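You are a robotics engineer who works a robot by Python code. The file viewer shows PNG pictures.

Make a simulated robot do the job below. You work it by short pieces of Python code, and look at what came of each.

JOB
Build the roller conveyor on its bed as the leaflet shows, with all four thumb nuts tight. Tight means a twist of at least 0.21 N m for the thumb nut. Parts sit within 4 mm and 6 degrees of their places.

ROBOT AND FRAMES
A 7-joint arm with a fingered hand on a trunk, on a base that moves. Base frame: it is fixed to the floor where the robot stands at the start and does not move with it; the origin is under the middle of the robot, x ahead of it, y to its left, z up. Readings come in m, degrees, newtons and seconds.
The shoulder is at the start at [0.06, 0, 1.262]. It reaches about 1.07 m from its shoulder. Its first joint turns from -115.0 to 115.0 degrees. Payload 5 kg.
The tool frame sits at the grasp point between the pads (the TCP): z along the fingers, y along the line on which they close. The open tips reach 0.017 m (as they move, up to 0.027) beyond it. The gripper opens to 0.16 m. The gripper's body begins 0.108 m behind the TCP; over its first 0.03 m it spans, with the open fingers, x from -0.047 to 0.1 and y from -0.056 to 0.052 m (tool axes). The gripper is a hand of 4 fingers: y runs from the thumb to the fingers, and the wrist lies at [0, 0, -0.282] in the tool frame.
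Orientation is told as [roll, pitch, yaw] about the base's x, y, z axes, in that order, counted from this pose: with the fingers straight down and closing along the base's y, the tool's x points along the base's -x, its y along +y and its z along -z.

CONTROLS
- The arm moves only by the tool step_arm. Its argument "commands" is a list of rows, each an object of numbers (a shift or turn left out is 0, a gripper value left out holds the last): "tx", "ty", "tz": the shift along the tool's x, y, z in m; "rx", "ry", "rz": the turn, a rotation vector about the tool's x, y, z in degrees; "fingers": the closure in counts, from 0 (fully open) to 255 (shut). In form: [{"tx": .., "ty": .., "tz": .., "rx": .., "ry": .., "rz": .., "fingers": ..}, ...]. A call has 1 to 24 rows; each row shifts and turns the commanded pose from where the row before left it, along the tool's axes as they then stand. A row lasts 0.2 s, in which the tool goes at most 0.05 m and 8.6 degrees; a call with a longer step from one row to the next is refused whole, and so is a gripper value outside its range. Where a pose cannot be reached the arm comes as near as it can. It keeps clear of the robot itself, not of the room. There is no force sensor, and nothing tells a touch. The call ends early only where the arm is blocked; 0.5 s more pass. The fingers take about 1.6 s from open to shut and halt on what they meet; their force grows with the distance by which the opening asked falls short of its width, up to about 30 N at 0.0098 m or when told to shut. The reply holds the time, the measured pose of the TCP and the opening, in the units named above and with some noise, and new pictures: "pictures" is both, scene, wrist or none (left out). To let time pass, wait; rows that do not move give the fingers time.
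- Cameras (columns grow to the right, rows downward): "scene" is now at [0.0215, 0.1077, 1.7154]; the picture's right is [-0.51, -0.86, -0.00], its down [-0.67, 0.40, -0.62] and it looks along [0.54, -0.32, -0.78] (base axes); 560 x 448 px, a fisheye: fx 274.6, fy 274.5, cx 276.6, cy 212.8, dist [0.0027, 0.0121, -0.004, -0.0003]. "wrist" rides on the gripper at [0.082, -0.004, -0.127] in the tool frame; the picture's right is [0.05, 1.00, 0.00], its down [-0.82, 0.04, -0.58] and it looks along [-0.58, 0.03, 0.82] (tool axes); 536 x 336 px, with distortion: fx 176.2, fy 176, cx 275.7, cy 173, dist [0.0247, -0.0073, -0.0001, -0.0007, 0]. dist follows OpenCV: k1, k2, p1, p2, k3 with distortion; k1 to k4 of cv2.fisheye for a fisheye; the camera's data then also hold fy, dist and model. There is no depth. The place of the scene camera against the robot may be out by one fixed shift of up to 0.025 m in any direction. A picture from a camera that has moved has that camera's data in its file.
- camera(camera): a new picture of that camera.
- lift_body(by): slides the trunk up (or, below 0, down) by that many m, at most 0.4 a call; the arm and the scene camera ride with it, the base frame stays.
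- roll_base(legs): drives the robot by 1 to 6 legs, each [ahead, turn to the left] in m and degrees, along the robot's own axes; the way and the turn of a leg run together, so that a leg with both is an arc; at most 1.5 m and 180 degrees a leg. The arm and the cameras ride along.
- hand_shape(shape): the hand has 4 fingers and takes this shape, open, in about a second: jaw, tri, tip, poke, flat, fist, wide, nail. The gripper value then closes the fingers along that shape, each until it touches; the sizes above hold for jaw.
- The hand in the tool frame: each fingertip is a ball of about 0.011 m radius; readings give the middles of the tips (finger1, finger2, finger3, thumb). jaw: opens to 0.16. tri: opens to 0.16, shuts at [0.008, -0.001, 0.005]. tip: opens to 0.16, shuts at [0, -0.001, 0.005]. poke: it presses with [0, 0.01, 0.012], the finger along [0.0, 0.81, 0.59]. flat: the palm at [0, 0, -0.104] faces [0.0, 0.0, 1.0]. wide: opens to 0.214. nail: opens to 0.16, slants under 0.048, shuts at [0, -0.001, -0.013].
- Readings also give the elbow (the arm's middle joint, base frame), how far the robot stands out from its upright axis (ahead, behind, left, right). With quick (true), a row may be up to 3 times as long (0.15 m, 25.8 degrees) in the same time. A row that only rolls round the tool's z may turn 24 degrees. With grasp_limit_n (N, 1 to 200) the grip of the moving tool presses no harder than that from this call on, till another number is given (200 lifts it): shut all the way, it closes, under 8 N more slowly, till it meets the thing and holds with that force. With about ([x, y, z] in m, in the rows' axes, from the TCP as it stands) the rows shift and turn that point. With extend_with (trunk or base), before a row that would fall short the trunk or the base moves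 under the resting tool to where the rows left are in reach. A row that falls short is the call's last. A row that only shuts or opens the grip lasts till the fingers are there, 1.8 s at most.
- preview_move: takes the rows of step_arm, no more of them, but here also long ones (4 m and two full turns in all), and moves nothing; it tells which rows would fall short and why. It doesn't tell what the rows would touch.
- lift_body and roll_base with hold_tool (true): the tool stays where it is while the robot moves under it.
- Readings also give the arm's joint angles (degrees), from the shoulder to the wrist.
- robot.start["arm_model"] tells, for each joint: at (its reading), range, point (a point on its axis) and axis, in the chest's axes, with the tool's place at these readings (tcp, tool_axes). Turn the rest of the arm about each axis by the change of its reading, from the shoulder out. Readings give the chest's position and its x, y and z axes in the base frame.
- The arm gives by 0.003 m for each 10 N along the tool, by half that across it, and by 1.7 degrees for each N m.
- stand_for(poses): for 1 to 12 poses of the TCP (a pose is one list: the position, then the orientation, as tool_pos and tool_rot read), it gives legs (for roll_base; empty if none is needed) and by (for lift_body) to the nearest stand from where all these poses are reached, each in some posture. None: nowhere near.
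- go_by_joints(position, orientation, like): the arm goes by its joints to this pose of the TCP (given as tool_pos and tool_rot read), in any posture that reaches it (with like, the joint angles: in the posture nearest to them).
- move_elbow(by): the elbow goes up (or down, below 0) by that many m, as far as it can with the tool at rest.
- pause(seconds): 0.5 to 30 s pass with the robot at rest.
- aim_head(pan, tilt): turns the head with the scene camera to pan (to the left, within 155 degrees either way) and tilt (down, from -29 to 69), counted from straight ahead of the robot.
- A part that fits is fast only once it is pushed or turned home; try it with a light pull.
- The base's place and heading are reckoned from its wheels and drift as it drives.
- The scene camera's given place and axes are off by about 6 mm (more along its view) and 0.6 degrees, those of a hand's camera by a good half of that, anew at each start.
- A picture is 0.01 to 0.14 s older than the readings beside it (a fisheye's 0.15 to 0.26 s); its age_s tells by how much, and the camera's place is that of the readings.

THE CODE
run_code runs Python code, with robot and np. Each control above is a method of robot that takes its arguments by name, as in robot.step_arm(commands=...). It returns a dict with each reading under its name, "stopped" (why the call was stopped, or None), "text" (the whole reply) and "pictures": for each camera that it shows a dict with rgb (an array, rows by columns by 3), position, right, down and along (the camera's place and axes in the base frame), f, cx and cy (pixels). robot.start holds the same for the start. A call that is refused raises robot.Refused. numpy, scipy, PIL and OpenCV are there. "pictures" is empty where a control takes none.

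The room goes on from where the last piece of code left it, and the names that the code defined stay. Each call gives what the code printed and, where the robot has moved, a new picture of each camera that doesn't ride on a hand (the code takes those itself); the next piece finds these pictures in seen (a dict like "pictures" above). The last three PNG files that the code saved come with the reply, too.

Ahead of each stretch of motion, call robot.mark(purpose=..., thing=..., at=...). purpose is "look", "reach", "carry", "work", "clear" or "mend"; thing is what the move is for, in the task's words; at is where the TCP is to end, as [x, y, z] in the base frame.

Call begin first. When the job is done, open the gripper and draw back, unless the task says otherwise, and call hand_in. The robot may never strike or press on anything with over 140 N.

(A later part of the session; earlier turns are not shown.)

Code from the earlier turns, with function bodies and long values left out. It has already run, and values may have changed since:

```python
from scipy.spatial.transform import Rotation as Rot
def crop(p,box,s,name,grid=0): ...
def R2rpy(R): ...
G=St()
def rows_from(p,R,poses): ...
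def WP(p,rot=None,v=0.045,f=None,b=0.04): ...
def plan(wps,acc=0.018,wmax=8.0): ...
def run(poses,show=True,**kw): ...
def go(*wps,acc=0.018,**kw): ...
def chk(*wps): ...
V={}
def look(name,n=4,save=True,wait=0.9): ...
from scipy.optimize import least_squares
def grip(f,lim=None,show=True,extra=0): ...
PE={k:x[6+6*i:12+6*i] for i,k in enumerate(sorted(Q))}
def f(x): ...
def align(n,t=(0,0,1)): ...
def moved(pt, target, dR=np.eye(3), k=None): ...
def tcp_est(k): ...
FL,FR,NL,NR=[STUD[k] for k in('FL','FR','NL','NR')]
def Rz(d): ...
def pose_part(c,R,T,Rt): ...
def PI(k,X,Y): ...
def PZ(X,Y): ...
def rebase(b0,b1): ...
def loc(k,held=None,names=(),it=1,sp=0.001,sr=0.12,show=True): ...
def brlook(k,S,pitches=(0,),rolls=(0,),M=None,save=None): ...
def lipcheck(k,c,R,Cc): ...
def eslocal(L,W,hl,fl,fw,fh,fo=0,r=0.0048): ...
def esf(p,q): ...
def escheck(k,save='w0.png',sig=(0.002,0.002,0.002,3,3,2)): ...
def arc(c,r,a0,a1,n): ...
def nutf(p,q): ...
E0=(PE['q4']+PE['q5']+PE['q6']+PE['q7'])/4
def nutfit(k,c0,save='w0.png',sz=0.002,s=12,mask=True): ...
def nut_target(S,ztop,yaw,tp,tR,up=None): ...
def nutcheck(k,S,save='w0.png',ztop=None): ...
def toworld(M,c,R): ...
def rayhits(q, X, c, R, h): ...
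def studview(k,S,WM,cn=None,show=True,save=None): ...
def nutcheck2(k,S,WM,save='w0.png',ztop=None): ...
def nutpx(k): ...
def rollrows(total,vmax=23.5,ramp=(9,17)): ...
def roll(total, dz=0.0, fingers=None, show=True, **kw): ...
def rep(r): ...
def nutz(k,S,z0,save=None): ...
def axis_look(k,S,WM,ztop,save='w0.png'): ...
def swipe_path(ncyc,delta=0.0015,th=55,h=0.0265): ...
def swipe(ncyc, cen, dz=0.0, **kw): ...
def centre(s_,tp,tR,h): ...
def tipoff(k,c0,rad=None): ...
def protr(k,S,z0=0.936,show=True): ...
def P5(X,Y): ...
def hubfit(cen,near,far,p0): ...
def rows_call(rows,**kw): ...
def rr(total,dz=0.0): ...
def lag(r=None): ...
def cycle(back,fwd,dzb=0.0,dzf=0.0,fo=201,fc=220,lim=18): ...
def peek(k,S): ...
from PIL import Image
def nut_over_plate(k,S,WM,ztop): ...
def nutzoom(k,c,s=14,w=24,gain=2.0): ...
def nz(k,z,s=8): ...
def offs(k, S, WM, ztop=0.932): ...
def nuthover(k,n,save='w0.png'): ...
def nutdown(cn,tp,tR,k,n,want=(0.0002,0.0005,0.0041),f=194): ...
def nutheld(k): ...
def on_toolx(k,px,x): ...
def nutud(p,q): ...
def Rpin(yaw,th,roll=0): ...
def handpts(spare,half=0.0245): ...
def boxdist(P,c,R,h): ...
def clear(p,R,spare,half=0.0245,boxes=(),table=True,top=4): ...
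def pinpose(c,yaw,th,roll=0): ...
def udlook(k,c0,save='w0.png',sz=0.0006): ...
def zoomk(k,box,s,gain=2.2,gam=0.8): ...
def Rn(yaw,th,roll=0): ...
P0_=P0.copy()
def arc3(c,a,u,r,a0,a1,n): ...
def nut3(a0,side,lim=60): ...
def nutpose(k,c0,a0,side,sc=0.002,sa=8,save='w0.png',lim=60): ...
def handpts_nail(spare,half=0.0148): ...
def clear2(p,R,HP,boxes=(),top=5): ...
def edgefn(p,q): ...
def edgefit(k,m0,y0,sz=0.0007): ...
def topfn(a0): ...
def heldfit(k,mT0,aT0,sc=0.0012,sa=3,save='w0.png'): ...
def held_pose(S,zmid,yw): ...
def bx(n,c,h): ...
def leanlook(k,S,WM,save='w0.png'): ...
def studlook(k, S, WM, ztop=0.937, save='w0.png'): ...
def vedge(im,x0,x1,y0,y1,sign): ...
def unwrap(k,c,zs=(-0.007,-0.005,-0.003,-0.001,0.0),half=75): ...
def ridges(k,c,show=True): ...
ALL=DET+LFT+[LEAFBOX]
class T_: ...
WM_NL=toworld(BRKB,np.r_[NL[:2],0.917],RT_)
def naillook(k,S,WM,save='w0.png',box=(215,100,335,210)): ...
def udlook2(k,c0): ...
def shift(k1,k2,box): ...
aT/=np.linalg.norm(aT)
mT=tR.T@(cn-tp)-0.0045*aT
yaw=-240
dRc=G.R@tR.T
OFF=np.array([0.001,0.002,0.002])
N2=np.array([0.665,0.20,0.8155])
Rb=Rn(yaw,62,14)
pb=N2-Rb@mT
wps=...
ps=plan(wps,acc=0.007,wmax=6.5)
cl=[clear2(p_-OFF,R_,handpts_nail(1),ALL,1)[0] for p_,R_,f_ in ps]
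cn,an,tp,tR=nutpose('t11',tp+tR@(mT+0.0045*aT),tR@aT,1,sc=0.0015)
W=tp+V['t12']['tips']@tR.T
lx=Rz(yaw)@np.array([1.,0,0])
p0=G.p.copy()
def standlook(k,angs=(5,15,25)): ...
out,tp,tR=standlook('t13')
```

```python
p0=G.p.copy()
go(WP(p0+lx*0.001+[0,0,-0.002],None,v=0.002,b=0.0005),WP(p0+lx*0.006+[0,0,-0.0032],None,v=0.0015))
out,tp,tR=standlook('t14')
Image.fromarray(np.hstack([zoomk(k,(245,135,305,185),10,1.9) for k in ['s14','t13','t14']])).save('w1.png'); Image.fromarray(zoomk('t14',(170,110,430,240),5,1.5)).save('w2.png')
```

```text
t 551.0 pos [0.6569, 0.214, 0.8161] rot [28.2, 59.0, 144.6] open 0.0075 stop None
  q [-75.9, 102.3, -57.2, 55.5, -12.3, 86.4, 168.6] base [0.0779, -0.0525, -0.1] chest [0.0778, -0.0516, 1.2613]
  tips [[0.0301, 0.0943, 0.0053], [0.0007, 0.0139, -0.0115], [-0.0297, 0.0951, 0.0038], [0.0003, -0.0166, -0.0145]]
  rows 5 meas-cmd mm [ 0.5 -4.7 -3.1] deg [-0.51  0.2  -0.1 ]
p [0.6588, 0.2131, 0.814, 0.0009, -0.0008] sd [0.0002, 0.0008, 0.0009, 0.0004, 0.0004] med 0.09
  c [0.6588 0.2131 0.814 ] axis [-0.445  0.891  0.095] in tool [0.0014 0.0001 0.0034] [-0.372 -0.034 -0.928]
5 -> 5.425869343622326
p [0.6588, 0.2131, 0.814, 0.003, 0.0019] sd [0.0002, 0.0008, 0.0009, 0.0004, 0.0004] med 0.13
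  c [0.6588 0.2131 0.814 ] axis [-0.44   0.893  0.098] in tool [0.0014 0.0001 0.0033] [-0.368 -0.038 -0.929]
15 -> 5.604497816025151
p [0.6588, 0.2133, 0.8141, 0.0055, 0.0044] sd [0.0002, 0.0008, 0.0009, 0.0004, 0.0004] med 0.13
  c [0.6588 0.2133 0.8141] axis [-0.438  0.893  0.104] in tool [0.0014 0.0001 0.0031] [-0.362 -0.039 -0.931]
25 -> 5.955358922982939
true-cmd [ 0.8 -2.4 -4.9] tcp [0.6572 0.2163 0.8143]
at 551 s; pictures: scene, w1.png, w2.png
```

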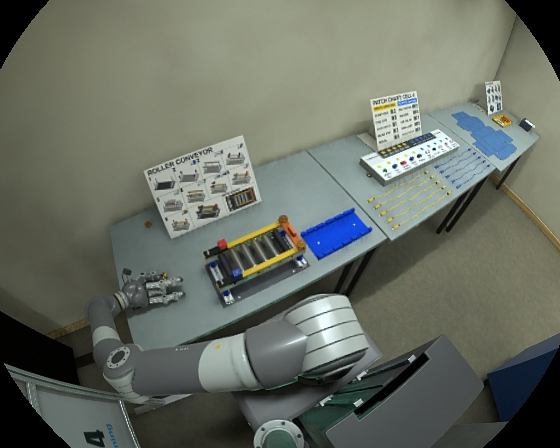

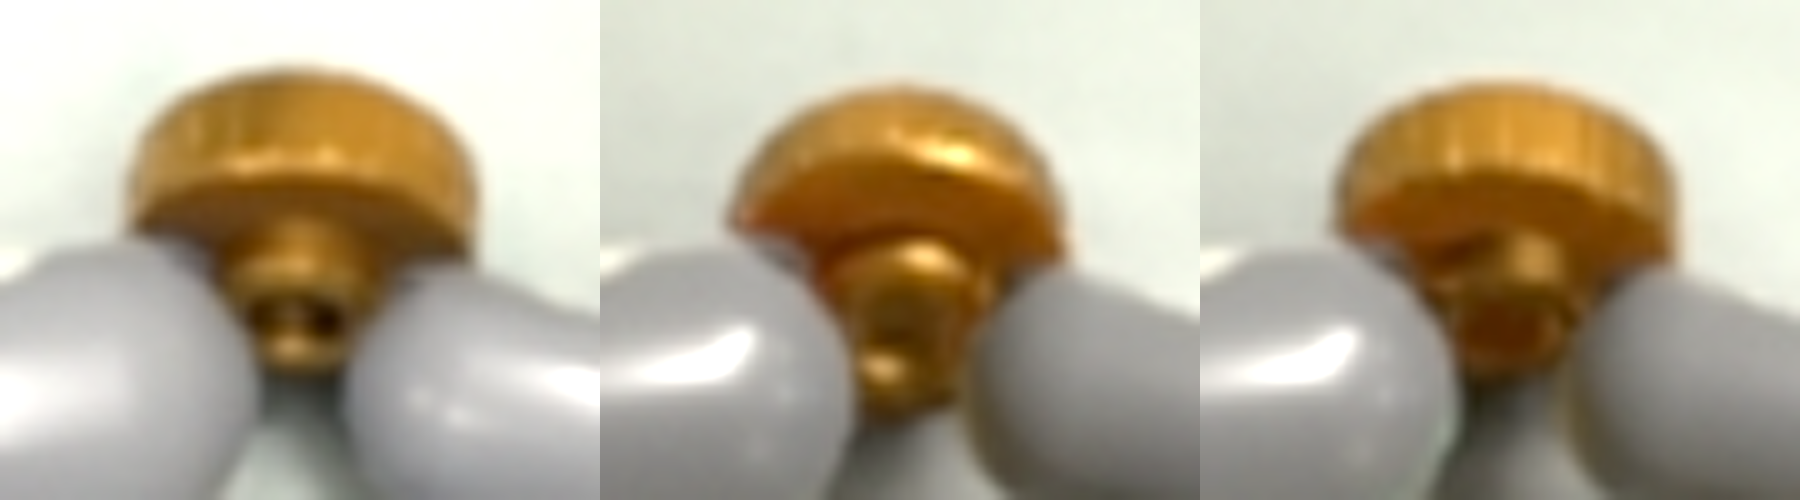

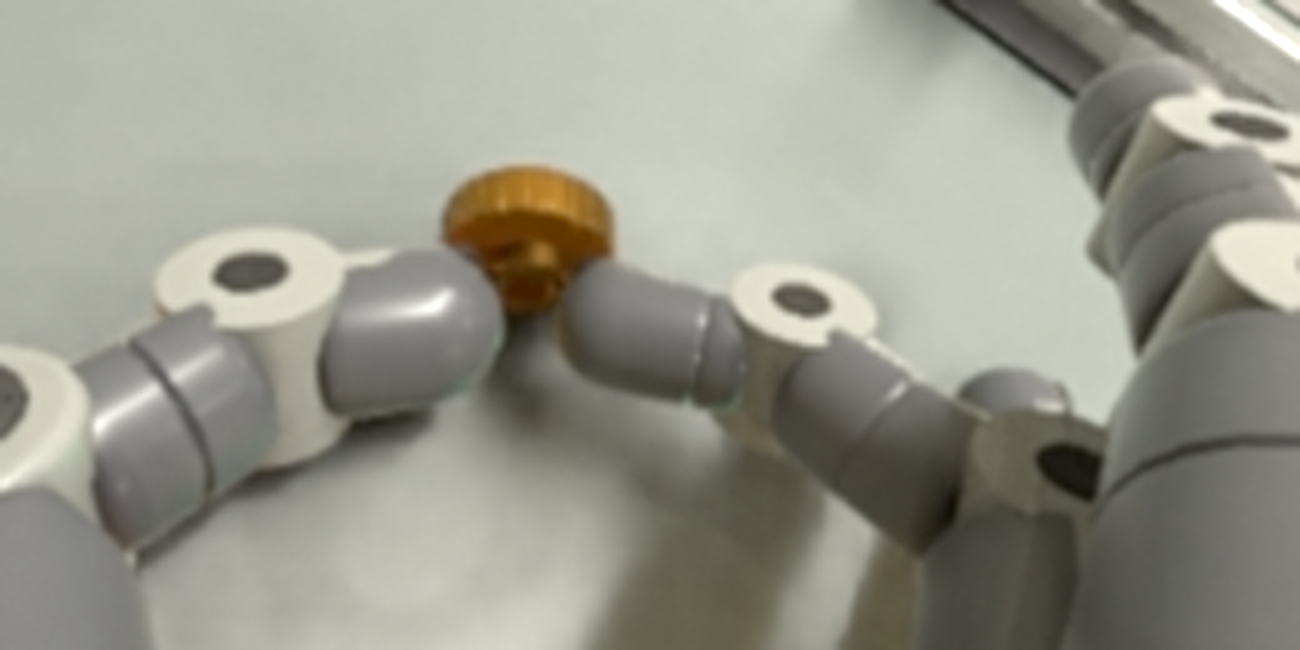

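```python
go(WP(G.p+lx*0.0016+[0,0,-0.0009],None,v=0.001))
r=grip(232,7)
out,tp,tR=standlook('t15',(0,8))
Image.fromarray(np.hstack([zoomk(k,(245,135,305,185),10,1.9) for k in ['s16','t14','t15']])).save('w1.png')
```

```text
t 551.6 pos [0.6561, 0.2136, 0.8139] rot [28.2, 59.0, 144.5] open 0.0075 stop None
  q [-75.5, 101.9, -55.9, 55.1, -13.9, 86.5, 169.5] base [0.0779, -0.0525, -0.1] chest [0.0771, -0.0517, 1.2629]
  tips [[0.0301, 0.0943, 0.0053], [0.0007, 0.0139, -0.0115], [-0.0297, 0.0951, 0.0038], [0.0003, -0.0166, -0.0145]]
  rows 2 meas-cmd mm [ 0.5 -6.5 -4.4] deg [-0.5  0.2 -0.2]
t 552.8 pos [0.6561, 0.2136, 0.8142] rot [28.0, 58.7, 144.5] open 0.014 stop None
  q [-75.5, 101.8, -55.9, 55.3, -13.7, 86.2, 169.6] base [0.0779, -0.0525, -0.1] chest [0.077, -0.0518, 1.2629]
  tips [[0.0301, 0.0943, 0.0053], [-0.0004, 0.0166, -0.0114], [-0.0297, 0.0951, 0.0038], [0.0009, -0.0207, -0.0138]]
p [0.6596, 0.217, 0.8137, 0.0008, -0.0009] sd [0.0002, 0.0006, 0.0008, 0.0004, 0.0003] med 0.16
  c [0.6596 0.217  0.8137] axis [-0.449  0.893  0.015] in tool [ 0.0014 -0.0028  0.0028] [-0.445 -0.053 -0.894]
0 -> 0.8791382592834958
p [0.6596, 0.2173, 0.8139, 0.0021, 0.0014] sd [0.0002, 0.0006, 0.0008, 0.0004, 0.0003] med 0.13
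  c [0.6596 0.2173 0.8139] axis [-0.457  0.889  0.024] in tool [ 0.0016 -0.0029  0.0024] [-0.44  -0.043 -0.897]
8 -> 1.3817489911477152
true-cmd [ 0.1 -1.8 -3.9] tcp [0.6557 0.2184 0.8144]
at 553 s; pictures: scene, w1.png
```

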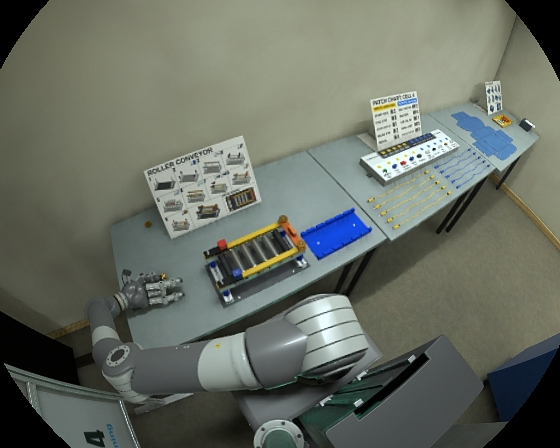

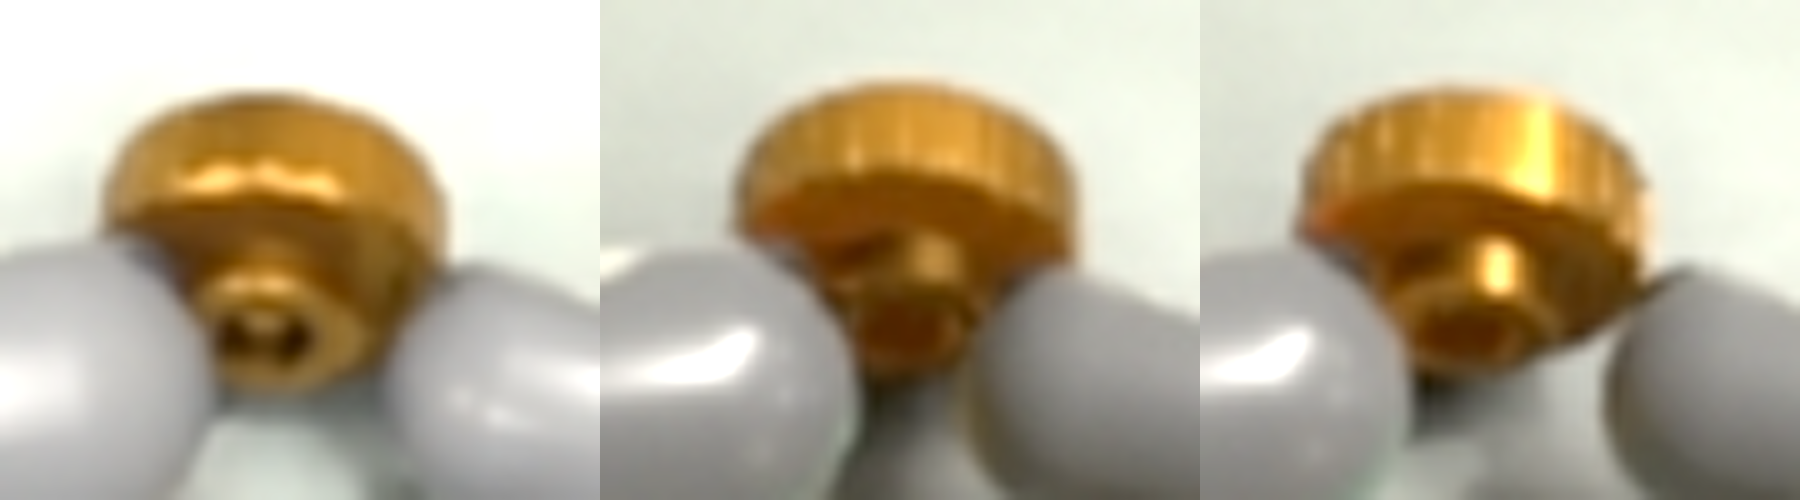

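```python
robot.mark(purpose='mend',thing='thumb nut',at=[0.662,0.212,0.85])
P0=P0_.copy(); c_,a_=out[0]
NE=c_-0.0045*a_; NE[2]=0.8150; yaw2=float(np.degrees(np.arctan2(a_[1],a_[0])))-360; print(NE,yaw2)
OFF=np.array([0.001,0.002,0.0025]); dRc=G.R@tR.T
ph,Rh=pinpose(NE+[0,0,0.038],yaw2,-30,0)
wps=[WP(G.p+lx*0.012+[0,0,0.003],None,v=0.008,b=0.005),WP(G.p+lx*0.018+[0,0,0.03],dRc@Rn(yaw,45,10),v=0.03,b=0.015),WP(ph+OFF,dRc@Rh)]
print([clear2(p_-OFF,R_,handpts_nail(1),ALL,1)[0] for p_,R_,f_ in plan(wps)][::2], clear2(ph,Rh,handpts(0,0.092),ALL,3))
r=grip(225,7,show=False)
go(*wps)
r=robot.hand_shape(shape='tip'); G.f=0
r=grip(188,10,extra=3)
look('t16',6,save=False,wait=0.5); PE['t16']=E0.copy(); loc('t16'); tp,tR=tcp_est('t16')
Image.fromarray(zoomk('t16',(200,90,350,190),8,1.5)).save('w1.png')
lx2=Rz(yaw2)@np.array([1.,0,0])
m,y2,tp,tR=edgefit('t16',NE+lx2*0.001-[0,0,0.0007],yaw2)
m,y2,tp,tR=edgefit('t16',np.r_[m[:2],0.8143],y2)
```

```text
[0.6616 0.213  0.815 ] -243.29538837081236
[('table-th', 0.3), ('table-sptip', 9.2), ('table-sptip', 22.6), ('table-sptip', 29.4), ('table-sptip', 36.7), ('table-sptip', 44.4), ('table-sptip', 36.7), ('table-sptip', 31.2)] [('table-thtip', 37.5), ('table-ftip', 45.0), ('table-sptip', 49.6)]
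t 557.3 pos [0.664, 0.2077, 0.8559] rot [3.2, -29.9, 116.5] open 0.0182 stop None
  q [-28.3, 65.9, -21.8, 82.0, 38.1, 72.7, 107.6] base [0.0779, -0.0525, -0.1] chest [0.0772, -0.0521, 1.2632]
  tips [[0.03, 0.1242, -0.0154], [0.0003, 0.0188, -0.0103], [-0.0294, 0.1241, -0.0143], [-0.0004, -0.0213, -0.0138]]
  rows 16 meas-cmd mm [ 1.  -4.9 -3.5] deg [-0.24 -0.01 -0.36]
t 561.3 pos [0.664, 0.2076, 0.8555] rot [3.3, -29.8, 116.4] open 0.0422 stop None
  q [-28.3, 65.9, -21.8, 82.0, 38.0, 72.7, 107.6] base [0.0779, -0.0525, -0.1] chest [0.0773, -0.0519, 1.2632]
  tips [[0.03, 0.1242, -0.0154], [0.0002, 0.0309, 0.0057], [-0.0294, 0.1241, -0.0143], [0.0004, -0.0329, 0.0041]]
t16 located [] 0 edges 0 mm [-0.22  1.26 -0.96] deg [ 0.02 -0.11  0.22] res [] 0.0
p [0.662, 0.2136, 0.8135, -4.192] sd [0.0003, 0.0005, 0.0004, 0.0231] med 0.14
mid [0.662  0.2136 0.8135] heading -240.2 nut-pinch local [  1.1   0.9 -37.9] true-cmd [ 0.7 -1.9 -4.1]
p [0.6621, 0.2135, 0.8135, -4.1904] sd [0.0003, 0.0005, 0.0004, 0.0231] med 0.15
mid [0.6621 0.2135 0.8135] heading -240.1 nut-pinch local [  1.    0.9 -37.9] true-cmd [ 0.7 -1.9 -4.1]
at 561 s; pictures: scene, w1.png, w0.png
```

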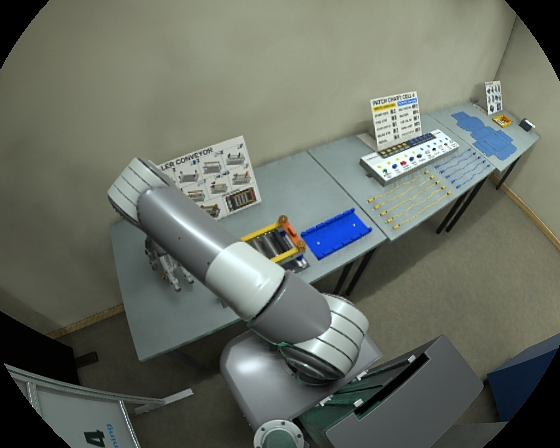

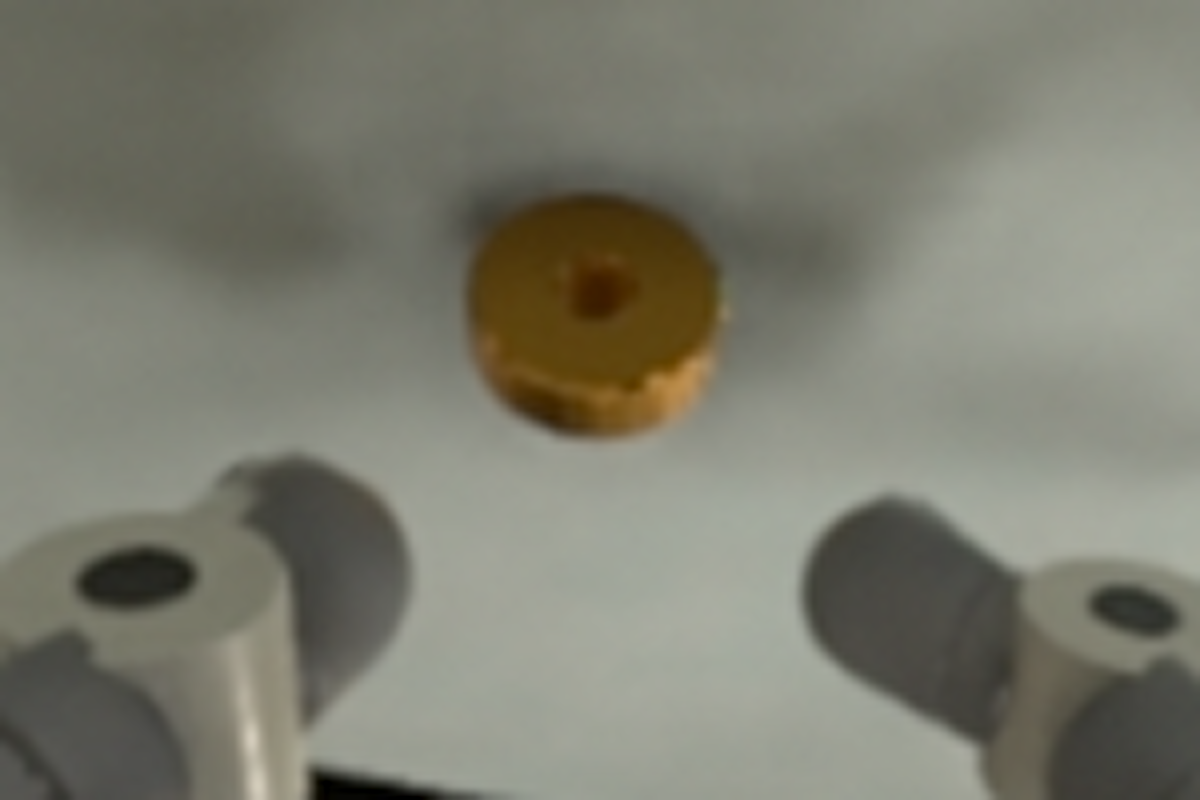

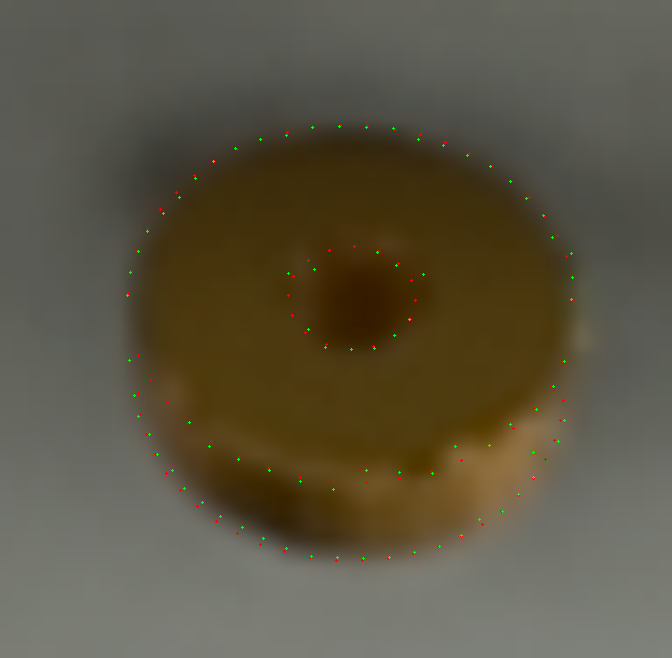

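```python
robot.mark(purpose='mend',thing='thumb nut',at=[0.662,0.213,0.82])
y2=-241.0; pin=tp+tR@P0; Rt=Rpin(y2,-30,-1.3)
pt,Rc_=moved(pin,pin+Rz(y2)@np.array([0.0010,0.0005,-0.0368]),Rt@tR.T)
go(WP(pt+[0,0,0.016],Rc_,v=0.012,b=0.004),WP(pt,Rc_,v=0.005))
look('t17',6,save=False,wait=0.2); PE['t17']=E0.copy()
Image.fromarray(zoomk('t17',(200,110,350,210),8,1.6)).save('w1.png')
m2,y3,tp,tR=edgefit('t17',m,y2,sz=0.0015); print(tR.T@(m2-tp))
```

```text
t 562.8 pos [0.6632, 0.2091, 0.8218] rot [2.3, -30.4, 119.3] open 0.0418 stop None
  q [-26.9, 70.2, -20.2, 78.8, 38.9, 71.4, 105.0] base [0.0779, -0.0525, -0.1] chest [0.0768, -0.0521, 1.2633]
  tips [[0.03, 0.1242, -0.0154], [0.0002, 0.0309, 0.0057], [-0.0299, 0.1248, -0.0151], [0.0003, -0.0326, 0.0037]]
  rows 6 meas-cmd mm [ 1.2 -4.1 -0.8] deg [-0.18  0.29 -0.51]
p [0.6608, 0.2139, 0.8125, -4.1926] sd [0.0004, 0.0005, 0.0003, 0.0261] med 0.17
mid [0.6608 0.2139 0.8125] heading -240.2 nut-pinch local [ 0.8  1.  -3.2] true-cmd [ 0.5 -1.9 -3. ]
[ 0.0009 -0.0001  0.0077]
at 563 s; pictures: scene, w1.png, w0.png
```

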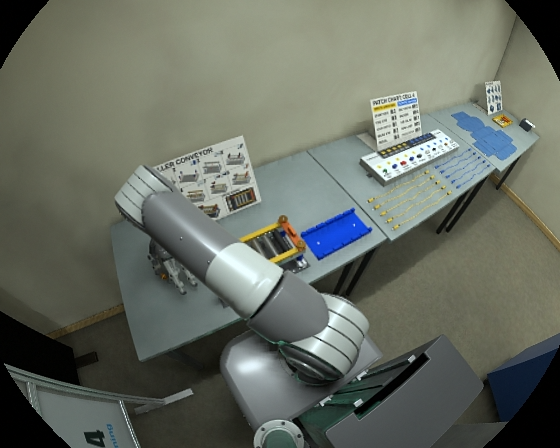

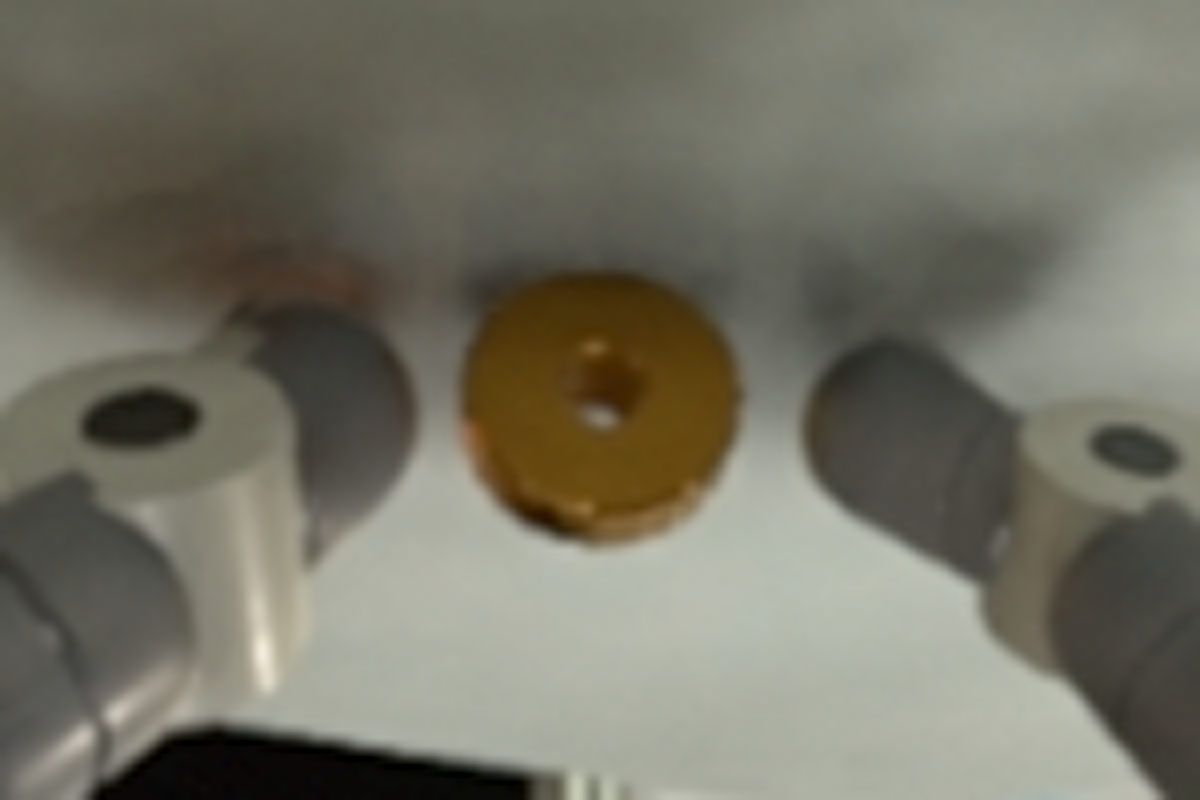

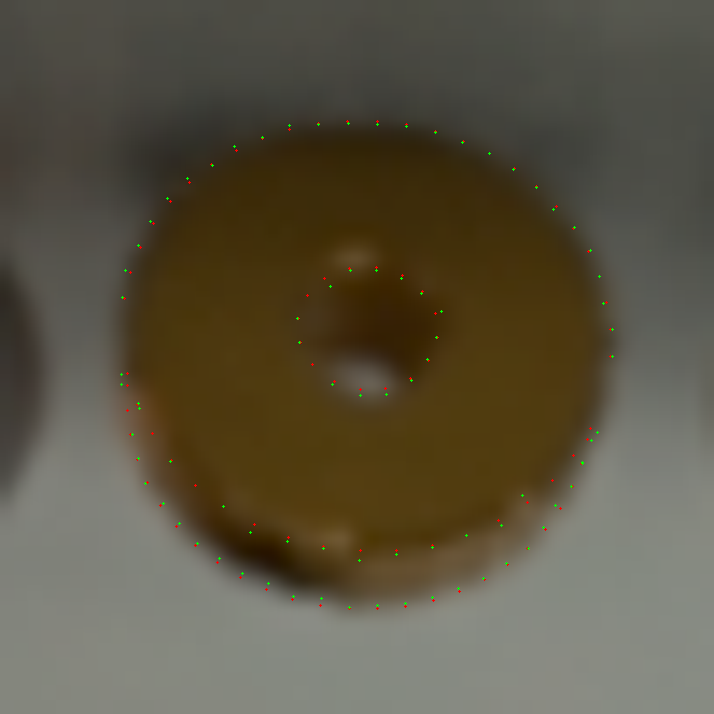

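```python
r=grip(255,10)
go(WP(G.p+[0,0,0.024],None,v=0.008))
look('t18',4,save=False,wait=0.0); PE['t18']=E0.copy(); tp,tR=tcp_est('t18')
a0=Rz(-240.4)@np.array([1.,0,0])
mT,aT=heldfit('t18',np.array([0.0011,-0.0005,0.0072]),tR.T@a0); print('by standing',tR.T@a0)
aT=(aT+2*tR.T@a0)/3; aT/=np.linalg.norm(aT); mT=mT+[0.0004,0,-0.0005]
dRc=G.R@tR.T; OFF=np.array([0.001,0.002,0.003])
for yw in (-235,-245,-255):
    ph,Rh=held_pose(NL,0.9545,yw); pe,Re=held_pose(NL,0.9325,yw)
    wps=[WP(G.p+[-0.03,-0.01,0.06],dRc@Rn(-242,0,2),v=0.02,b=0.04),WP(ph+OFF+[0.01,0.06,0.012],dRc@Rh,v=0.022,b=0.03),WP(ph+OFF+[0,0,0.008],dRc@Rh,v=0.015,b=0.007),WP(ph+OFF,dRc@Rh,v=0.006)]
    ps=plan(wps,acc=0.007,wmax=6.5); print(yw,len(ps),min([clear2(p_-OFF,R_,handpts(1),ALL,1)[0] for p_,R_,_ in ps[2:]],key=lambda c:c[1])); chk(*wps,WP(pe+OFF-[0,0,0.003],dRc@Re))
```

```text
t 564.5 pos [0.6634, 0.2086, 0.8212] rot [1.8, -30.3, 120.0] open 0.0267 stop None
  q [-27.0, 70.1, -20.1, 79.0, 39.1, 71.0, 104.6] base [0.0779, -0.0525, -0.1] chest [0.0771, -0.0519, 1.2632]
  tips [[0.03, 0.1096, -0.0025], [-0.0002, 0.0215, 0.0058], [-0.0302, 0.1095, -0.0027], [-0.0002, -0.0256, 0.0042]]
t 565.8 pos [0.6618, 0.2086, 0.8432] rot [2.2, -30.2, 119.7] open 0.0268 stop None
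  q [-27.5, 67.5, -20.7, 80.7, 37.6, 72.3, 105.1] base [0.0779, -0.0525, -0.1] chest [0.0774, -0.0518, 1.2631]
  tips [[0.0302, 0.096, 0.0049], [-0.0002, 0.0215, 0.0058], [-0.0296, 0.0961, 0.004], [-0.0002, -0.0256, 0.0042]]
  rows 4 meas-cmd mm [-0.2 -4.6 -3.4] deg [-0.31  0.12 -0.16]
p [0.66, 0.2143, 0.8352, 0.0007, -0.0001] sd [0.0003, 0.0005, 0.0003, 0.0005, 0.0004] med 0.09
   t18 mid in tool [ 0.0007 -0.0003  0.0075] axis in tool [-0.866 -0.059  0.497] pitch 60.1 side -3.4
by standing [-0.8644 -0.0252  0.5022]
-235 37 ('blockN-ftip', 20.7)
32 rows: would fall short: row 11, 12 (row 11: the arm would meet the robot's body; short by 0.011 m and 3.0 degrees; another posture of the arm reaches the last pose; with extend_with the robot looks for a place from which the rows are in reach)
fingertips at the last pose, as now bent (base frame): [[0.409, -0.034, 0.96], [0.462, 0.019, 0.93], [0.39, -0.011, 0.908], [0.5, 0.047, 0.929]]
-245 36 ('blockN-ftip', 24.4)
32 rows: would fall short: row 12 (row 12: the arm would meet the robot's body; short by 0.02 m and 7.0 degrees; another posture of the arm reaches the last pose; with extend_with the robot looks for a place from which the rows are in reach)
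fingertips at the last pose, as now bent (base frame): [[0.399, -0.021, 0.96], [0.461, 0.022, 0.93], [0.385, 0.006, 0.908], [0.503, 0.043, 0.929]]
-255 37 ('plN-thtip', 27.8)
33 rows: every row is in reach
fingertips at the last pose, as now bent (base frame): [[0.391, -0.006, 0.96], [0.459, 0.026, 0.93], [0.382, 0.023, 0.908], [0.504, 0.039, 0.929]]
at 566 s; pictures: scene, w0.png
```

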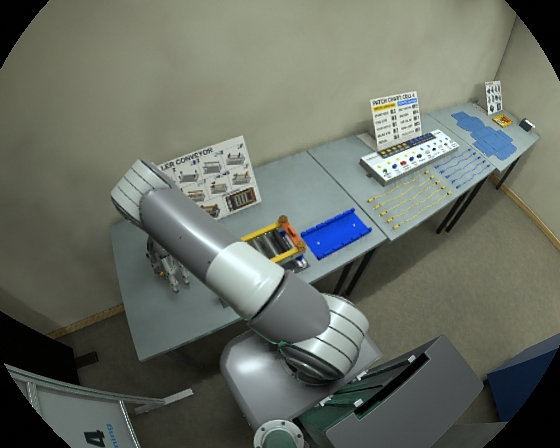

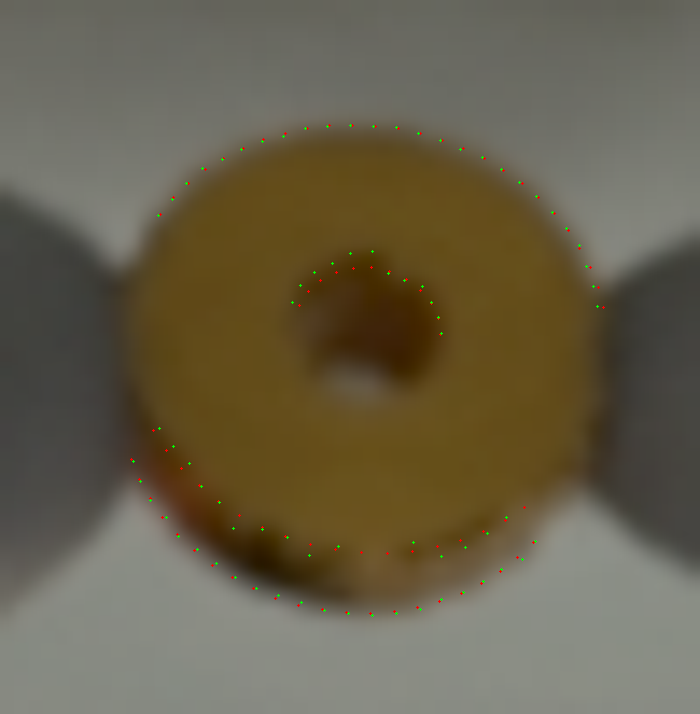

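```python
for yw in (-250,-260,-268,-276,-285):
    ph,Rh=held_pose(NL,0.9545,yw); pe,Re=held_pose(NL,0.9325,yw)
    wps=[WP(G.p+[-0.02,-0.01,0.06],dRc@Rn(-245,5,2),v=0.02,b=0.04),WP(ph+OFF+[0.04,0.06,0.012],dRc@Rh,v=0.022,b=0.03),WP(ph+OFF+[0,0,0.008],dRc@Rh,v=0.015,b=0.007),WP(ph+OFF,dRc@Rh,v=0.006)]
    ps=plan(wps+[WP(pe+OFF-[0,0,0.003],dRc@Re)],acc=0.007,wmax=6.5); ps2=ps[1::2]+[ps[-1]]
    print(yw,len(ps),min([clear2(p_-OFF,R_,handpts(1),ALL,1)[0] for p_,R_,_ in ps[2:]],key=lambda c:c[1]),robot.preview_move(commands=rows_from(G.p,G.R,ps2))['text'].split('\n')[0])
am=robot.start['arm_model']; print(am)
```

```text
-250 41 ('plN-thtip', 4.6) would fall short: row 18, 19 (row 18: the arm would meet the robot's body; short by 0.018 m and 0.0 degrees; another posture of the arm reaches the last pose; with extend_with the robot looks for a place from which the rows are in reach)
-260 41 ('plN-ftip', 5.3) every row is in reach
-268 42 ('plN-ftip', 5.4) every row is in reach
-276 43 ('plN-ftip', 5.3) every row is in reach
-285 44 ('plN-ftip', 4.9) every row is in reach
{'at': [97.26, 19.89, 45.71, 113.12, -34.69, 63.24, -149.87], 'range': [[-112.0, 112.0], [-18.0, 155.0], [-147.0, 147.0], [2.0, 147.0], [-164.0, 164.0], [-164.0, 164.0], [-172.0, 172.0]], 'point': [[0.06, 0.0001, -0.0999], [0.06, 0.0001, 0.0001], [0.055, -0.0391, 0.1092], [0.0681, -0.1598, 0.3545], [0.151, -0.2527, 0.3111], [0.3097, -0.3997, 0.154], [0.3097, -0.3997, 0.084]], 'axis': [[0.0, -0.0001, -1.0], [0.992, -0.1263, 0.0], [-0.043, -0.3375, 0.9404], [0.7777, 0.5795, 0.2435], [0.5937, -0.5497, -0.5877], [0.7488, 0.4341, -0.5008], [-0.0004, -0.0006, -1.0]], 'slides': [False, False, False, False, False, False, False], 'tcp': [0.3096, -0.3999, -0.1278], 'tool_axes': [[-1.0, 0.0003, 0.0004], [0.0003, 1.0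, -0.0006], [-0.0004, -0.0006, -1.0]]}
at 566 s; pictures: scene
```

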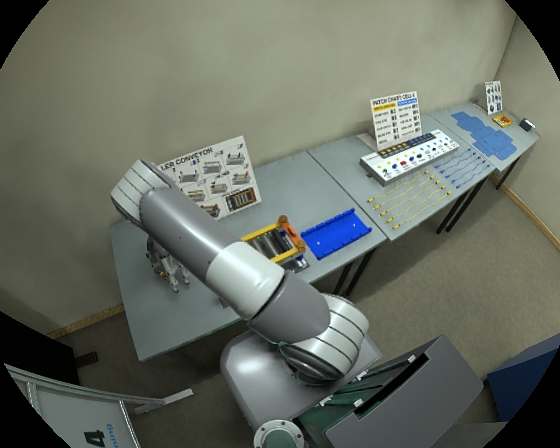

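```python
AT=np.array(am['at']); PT=np.array(am['point']); AXS=np.array(am['axis']); RNG=np.array(am['range'])
def fk(qq,chest=np.array([0.0776,-0.052,1.263])):
    R=np.eye(3); t=np.zeros(3); pts=[]
    for i in range(7):
        pts.append(R@PT[i]+t); Ri=Rot.from_rotvec(AXS[i]/np.linalg.norm(AXS[i])*np.radians(qq[i]-AT[i])).as_matrix()
        t=R@(PT[i]-Ri@PT[i])+t; R=R@Ri
    return chest+R@np.array(am['tcp'])+t, R@np.array(am['tool_axes']).T, chest+np.array(pts)
p_,R_,J=fk(G.last['joint angles']); print(p_,R2rpy(R_),J[3],G.last['elbow'])
def ik7(p,R,q0,j7,chest=np.array([0.0776,-0.052,1.263])):
    def f(x):
        a,b,_=fk(np.r_[x,j7],chest); return np.r_[(a-p)*100,Rot.from_matrix(b@R.T).as_rotvec()*30]
    s=least_squares(f,q0[:6]); return np.r_[s.x,j7],np.abs(s.fun).max()
for yw in (-260,-268,-276,-285):
    pe,Re=held_pose(NL,0.9325,yw)
    for j7 in (150,168):
        qq,e=ik7(pe,Re,np.array([-80,85,-55,100,0,70.]),j7); print(yw,np.round(qq),round(e,3),'elbow',np.round(fk(qq)[2][3],3),'wrist',np.round(fk(qq)[2][5],3))
```

```text
[0.6609 0.2118 0.843 ] [  2.2271 -30.2064 119.9664] [0.4737 0.1073 1.3769] [0.4772, 0.1055, 1.3772]
-260 [-109.  107.  -74.  115.   28.   84.  150.] 0.0 elbow [0.052 0.306 1.137] wrist [0.441 0.279 1.076]
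-260 [-103.   92.  -64.  115.   17.   70.  168.] 0.0 elbow [0.083 0.332 1.234] wrist [0.441 0.279 1.076]
-268 [-104.  108.  -76.  110.   24.   93.  150.] 0.0 elbow [0.086 0.311 1.134] wrist [0.476 0.282 1.076]
-268 [-99.  92. -66. 110.  14.  79. 168.] 0.0 elbow [0.116 0.335 1.23 ] wrist [0.476 0.282 1.076]
-276 [-99. 108. -78. 106.  19. 101. 150.] 0.0 elbow [0.121 0.314 1.133] wrist [0.511 0.28  1.076]
-276 [-93.  93. -66. 106.  11.  87. 168.] 0.0 elbow [0.15  0.335 1.228] wrist [0.511 0.28  1.076]
-285 [-92. 108. -79. 101.  15. 110. 150.] 0.0 elbow [0.161 0.315 1.136] wrist [0.549 0.273 1.076]
-285 [-88.  93. -67. 101.   7.  96. 168.] 0.0 elbow [0.189 0.332 1.227] wrist [0.549 0.273 1.076]
at 566 s; pictures: none, as the robot has not moved
```

```python
ph,Rh=held_pose(NL,0.9545,-270)
robot.mark(purpose='carry',thing='thumb nut',at=[float(x) for x in ph+OFF])
wps=[WP(G.p+[-0.02,-0.01,0.06],dRc@Rn(-245,5,2),v=0.02,b=0.04),WP(ph+OFF+[0.04,0.06,0.012],dRc@Rh,v=0.022,b=0.03),WP(ph+OFF+[0,0,0.008],dRc@Rh,v=0.015,b=0.007),WP(ph+OFF,dRc@Rh,v=0.006)]
r=run(plan(wps,acc=0.007,wmax=6.5))
print(r['text'])
bot,s_,tp,tR,m,a=leanlook('u1',NL,WM_NL)
```

```text
t 574.4 pos [0.4805, 0.0363, 0.9579] rot [4.3, 60.1, 93.7] open 0.0266 stop None
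  q [-99.9, 96.1, -71.3, 110.3, 14.7, 85.8, 160.2] base [0.0779, -0.0525, -0.1] chest [0.0781, -0.0524, 1.2623]
  tips [[0.0302, 0.0941, 0.0035], [-0.0002, 0.0215, 0.0058], [-0.0294, 0.0956, 0.0059], [0.0002, -0.0259, 0.003]]
  rows 39 meas-cmd mm [-0.  -4.2 -2.1] deg [-0.49  0.04  0.05]
clock: 574.4
tool_pos: [0.4805, 0.0363, 0.9579]
tool_rot: [4.3, 60.1, 93.7]
opening: 0.0266
shape: tip
fingertips: [[0.0302, 0.0941, 0.0035], [-0.0002, 0.0215, 0.0058], [-0.0294, 0.0956, 0.0059], [0.0002, -0.0259, 0.003]]
joint angles: [-99.9, 96.1, -71.3, 110.3, 14.7, 85.8, 160.2]
elbow: [0.1105, 0.327, 1.2087]
joints allow a turn about the tool's z of: [20.0, -360.0]
trunk travel left (down, up): [-0.872, 0.118]
robot x, y, heading: [0.0779, -0.0525, -0.1]
stands out: [0.484, 0.302, 0.454, 0.345]
chest position: [0.0781, -0.0524, 1.2623]
chest axes: [[1.0, -0.0051, 0.0], [0.0051, 1.0, -0.0003], [0.0, 0.0003, 1.0]]
head pan, tilt: [-30.9, 51.4]
u1 located [] 24 edges 8 mm [-1.03  2.32 -0.83] deg [0.01 0.01 0.28] res [] 0.23
p [0.4806, 0.0333, 0.9542, -0.0007, -0.0003] sd [0.0001, 0.0004, 0.0007, 0.0003, 0.0004] med 0.18
   u1 mid in tool [ 0.0015 -0.0003  0.0063] axis in tool [-0.88  -0.052  0.472] pitch 61.8 side -3.0
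['u1'] c [0.4769 0.033  0.9191] dmm [-2.83  1.09  1.06] ddeg [-0. -0. -0.] sd [0.27 0.31 0.43] [0.15 0.15 0.23] n 53 med px 0.2
  bottom-stud tip [3.8 0.6 6.6] axis [ 0.013  0.029 -1.   ] stud shift [-2.8  1.1  1.1] true-cmd [-0.2 -1.  -4. ]
at 574 s; pictures: scene, w2.png, w0.png
```

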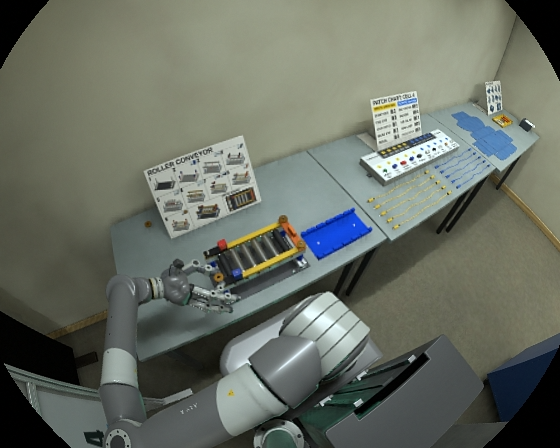

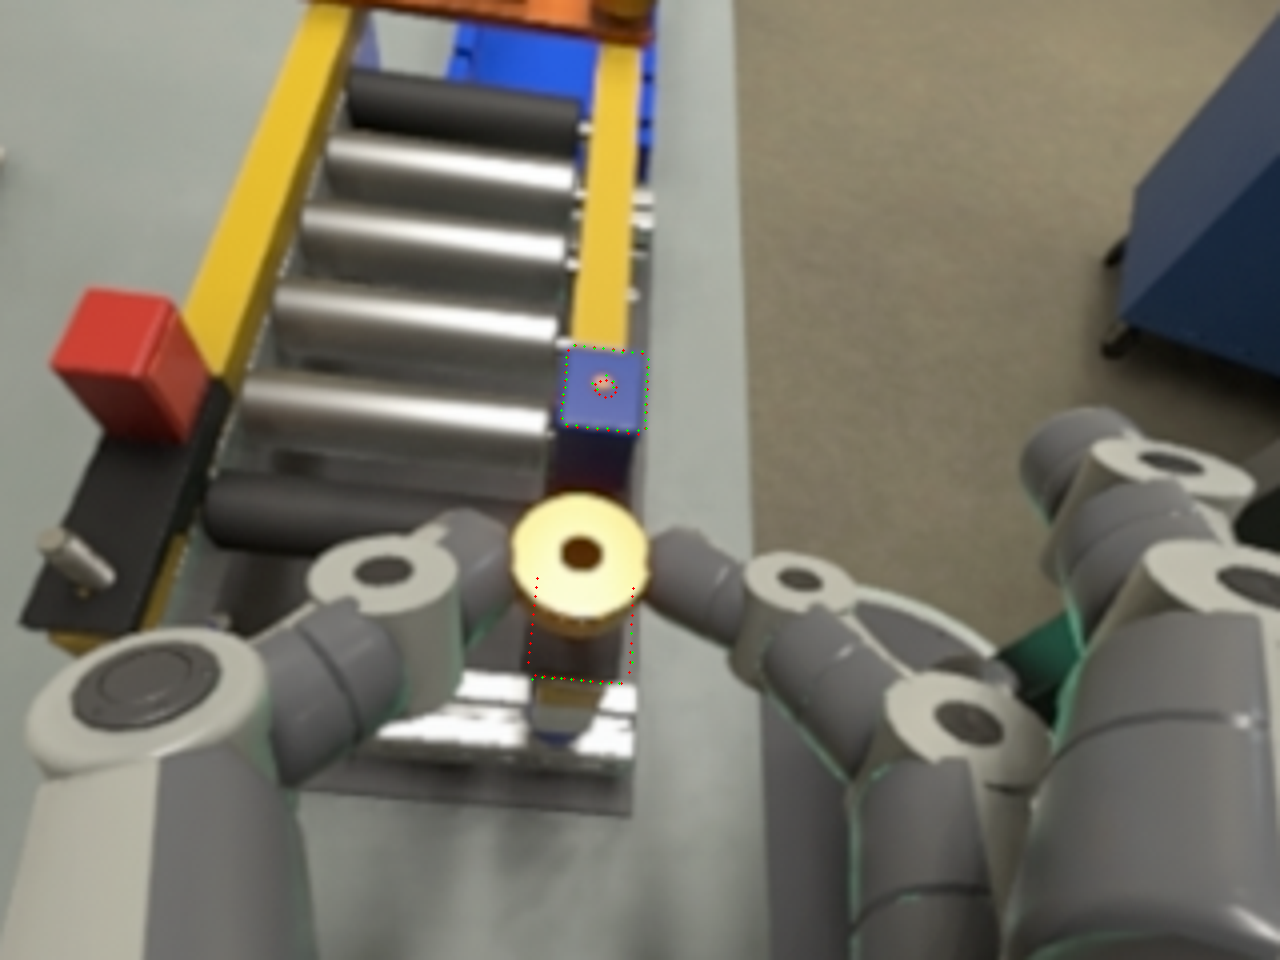

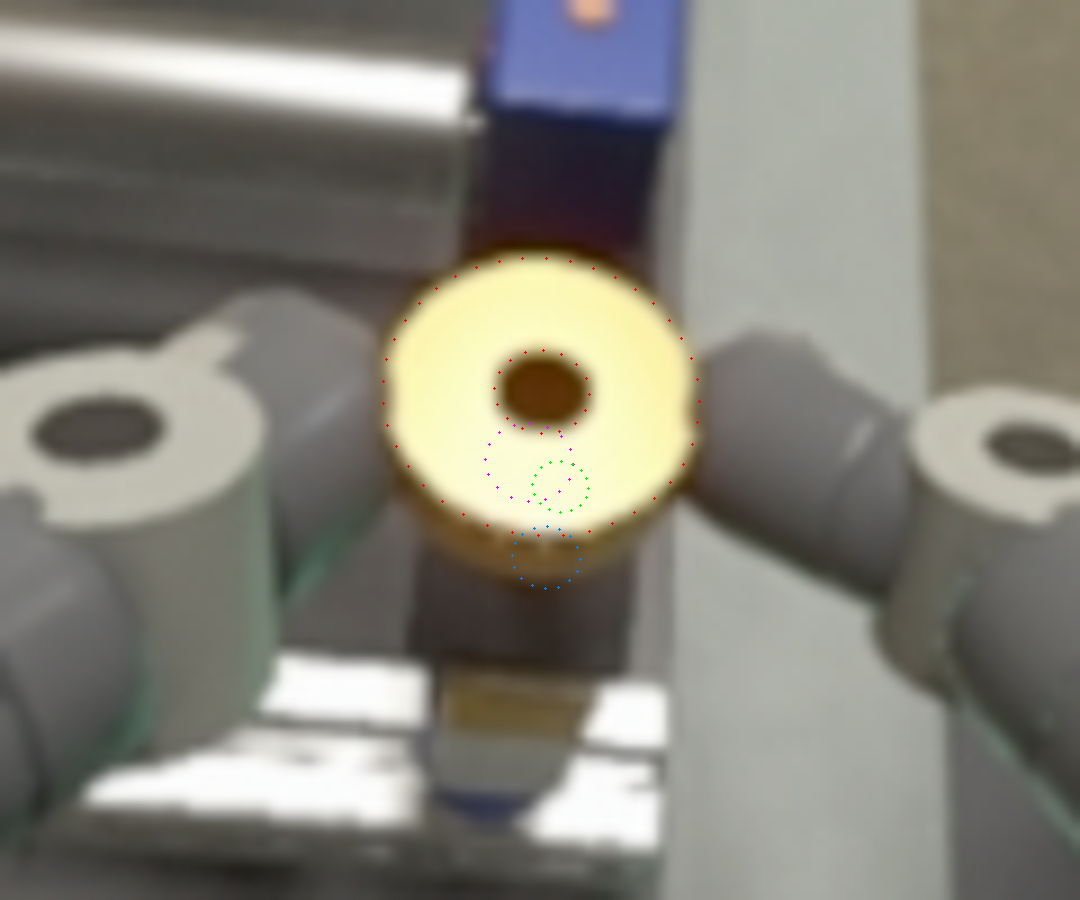

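```python
SOFF=np.array([-0.0004,-0.0004])
mT,aT=m,a
tgt=s_+[SOFF[0],SOFF[1],0.019+0.0022]
p,R=moved(bot,tgt,align(-(tR@a)))
print(np.round((p-G.p)*1e3,1))
go(WP(p,R,v=0.005),acc=0.007)
bot,s_,tp,tR,m,a=leanlook('u2',NL,WM_NL)
```

```text
[-4.  -0.6 -4.6]
t 575.5 pos [0.477, 0.0359, 0.9529] rot [6.3, 61.3, 95.3] open 0.0266 stop None
  q [-100.0, 96.9, -70.5, 109.6, 13.8, 86.7, 160.4] base [0.0779, -0.0525, -0.1] chest [0.0782, -0.0525, 1.2623]
  tips [[0.0302, 0.0941, 0.0035], [-0.0002, 0.0215, 0.0058], [-0.0294, 0.0956, 0.0059], [0.0002, -0.0259, 0.003]]
  rows 3 meas-cmd mm [ 0.5 -4.  -2.5] deg [-0.13  0.15 -0.09]
u2 located [] 22 edges 5 mm [-0.78  1.27 -1.17] deg [-0.02 -0.01  0.22] res [] 0.22
p [0.4772, 0.0332, 0.9502, -0.0002, -0.0002] sd [0.0001, 0.0004, 0.0006, 0.0003, 0.0004] med 0.17
   u2 mid in tool [ 0.0017 -0.0003  0.0057] axis in tool [-0.885 -0.064  0.462] pitch 62.4 side -3.7
['u2'] c [0.4792 0.0334 0.9189] dmm [-0.47  1.49  0.9 ] ddeg [-0.02 -0.01 -0.14] sd [0.2  0.38 0.46] [0.15 0.15 0.19] n 48 med px 0.26
  bottom-stud tip [-1.9  0.   2.8] axis [ 0.012  0.016 -1.   ] stud shift [-0.5  1.5  0.9] true-cmd [ 0.4 -0.8 -3.9]
at 575 s; pictures: scene, w2.png, w0.png
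```

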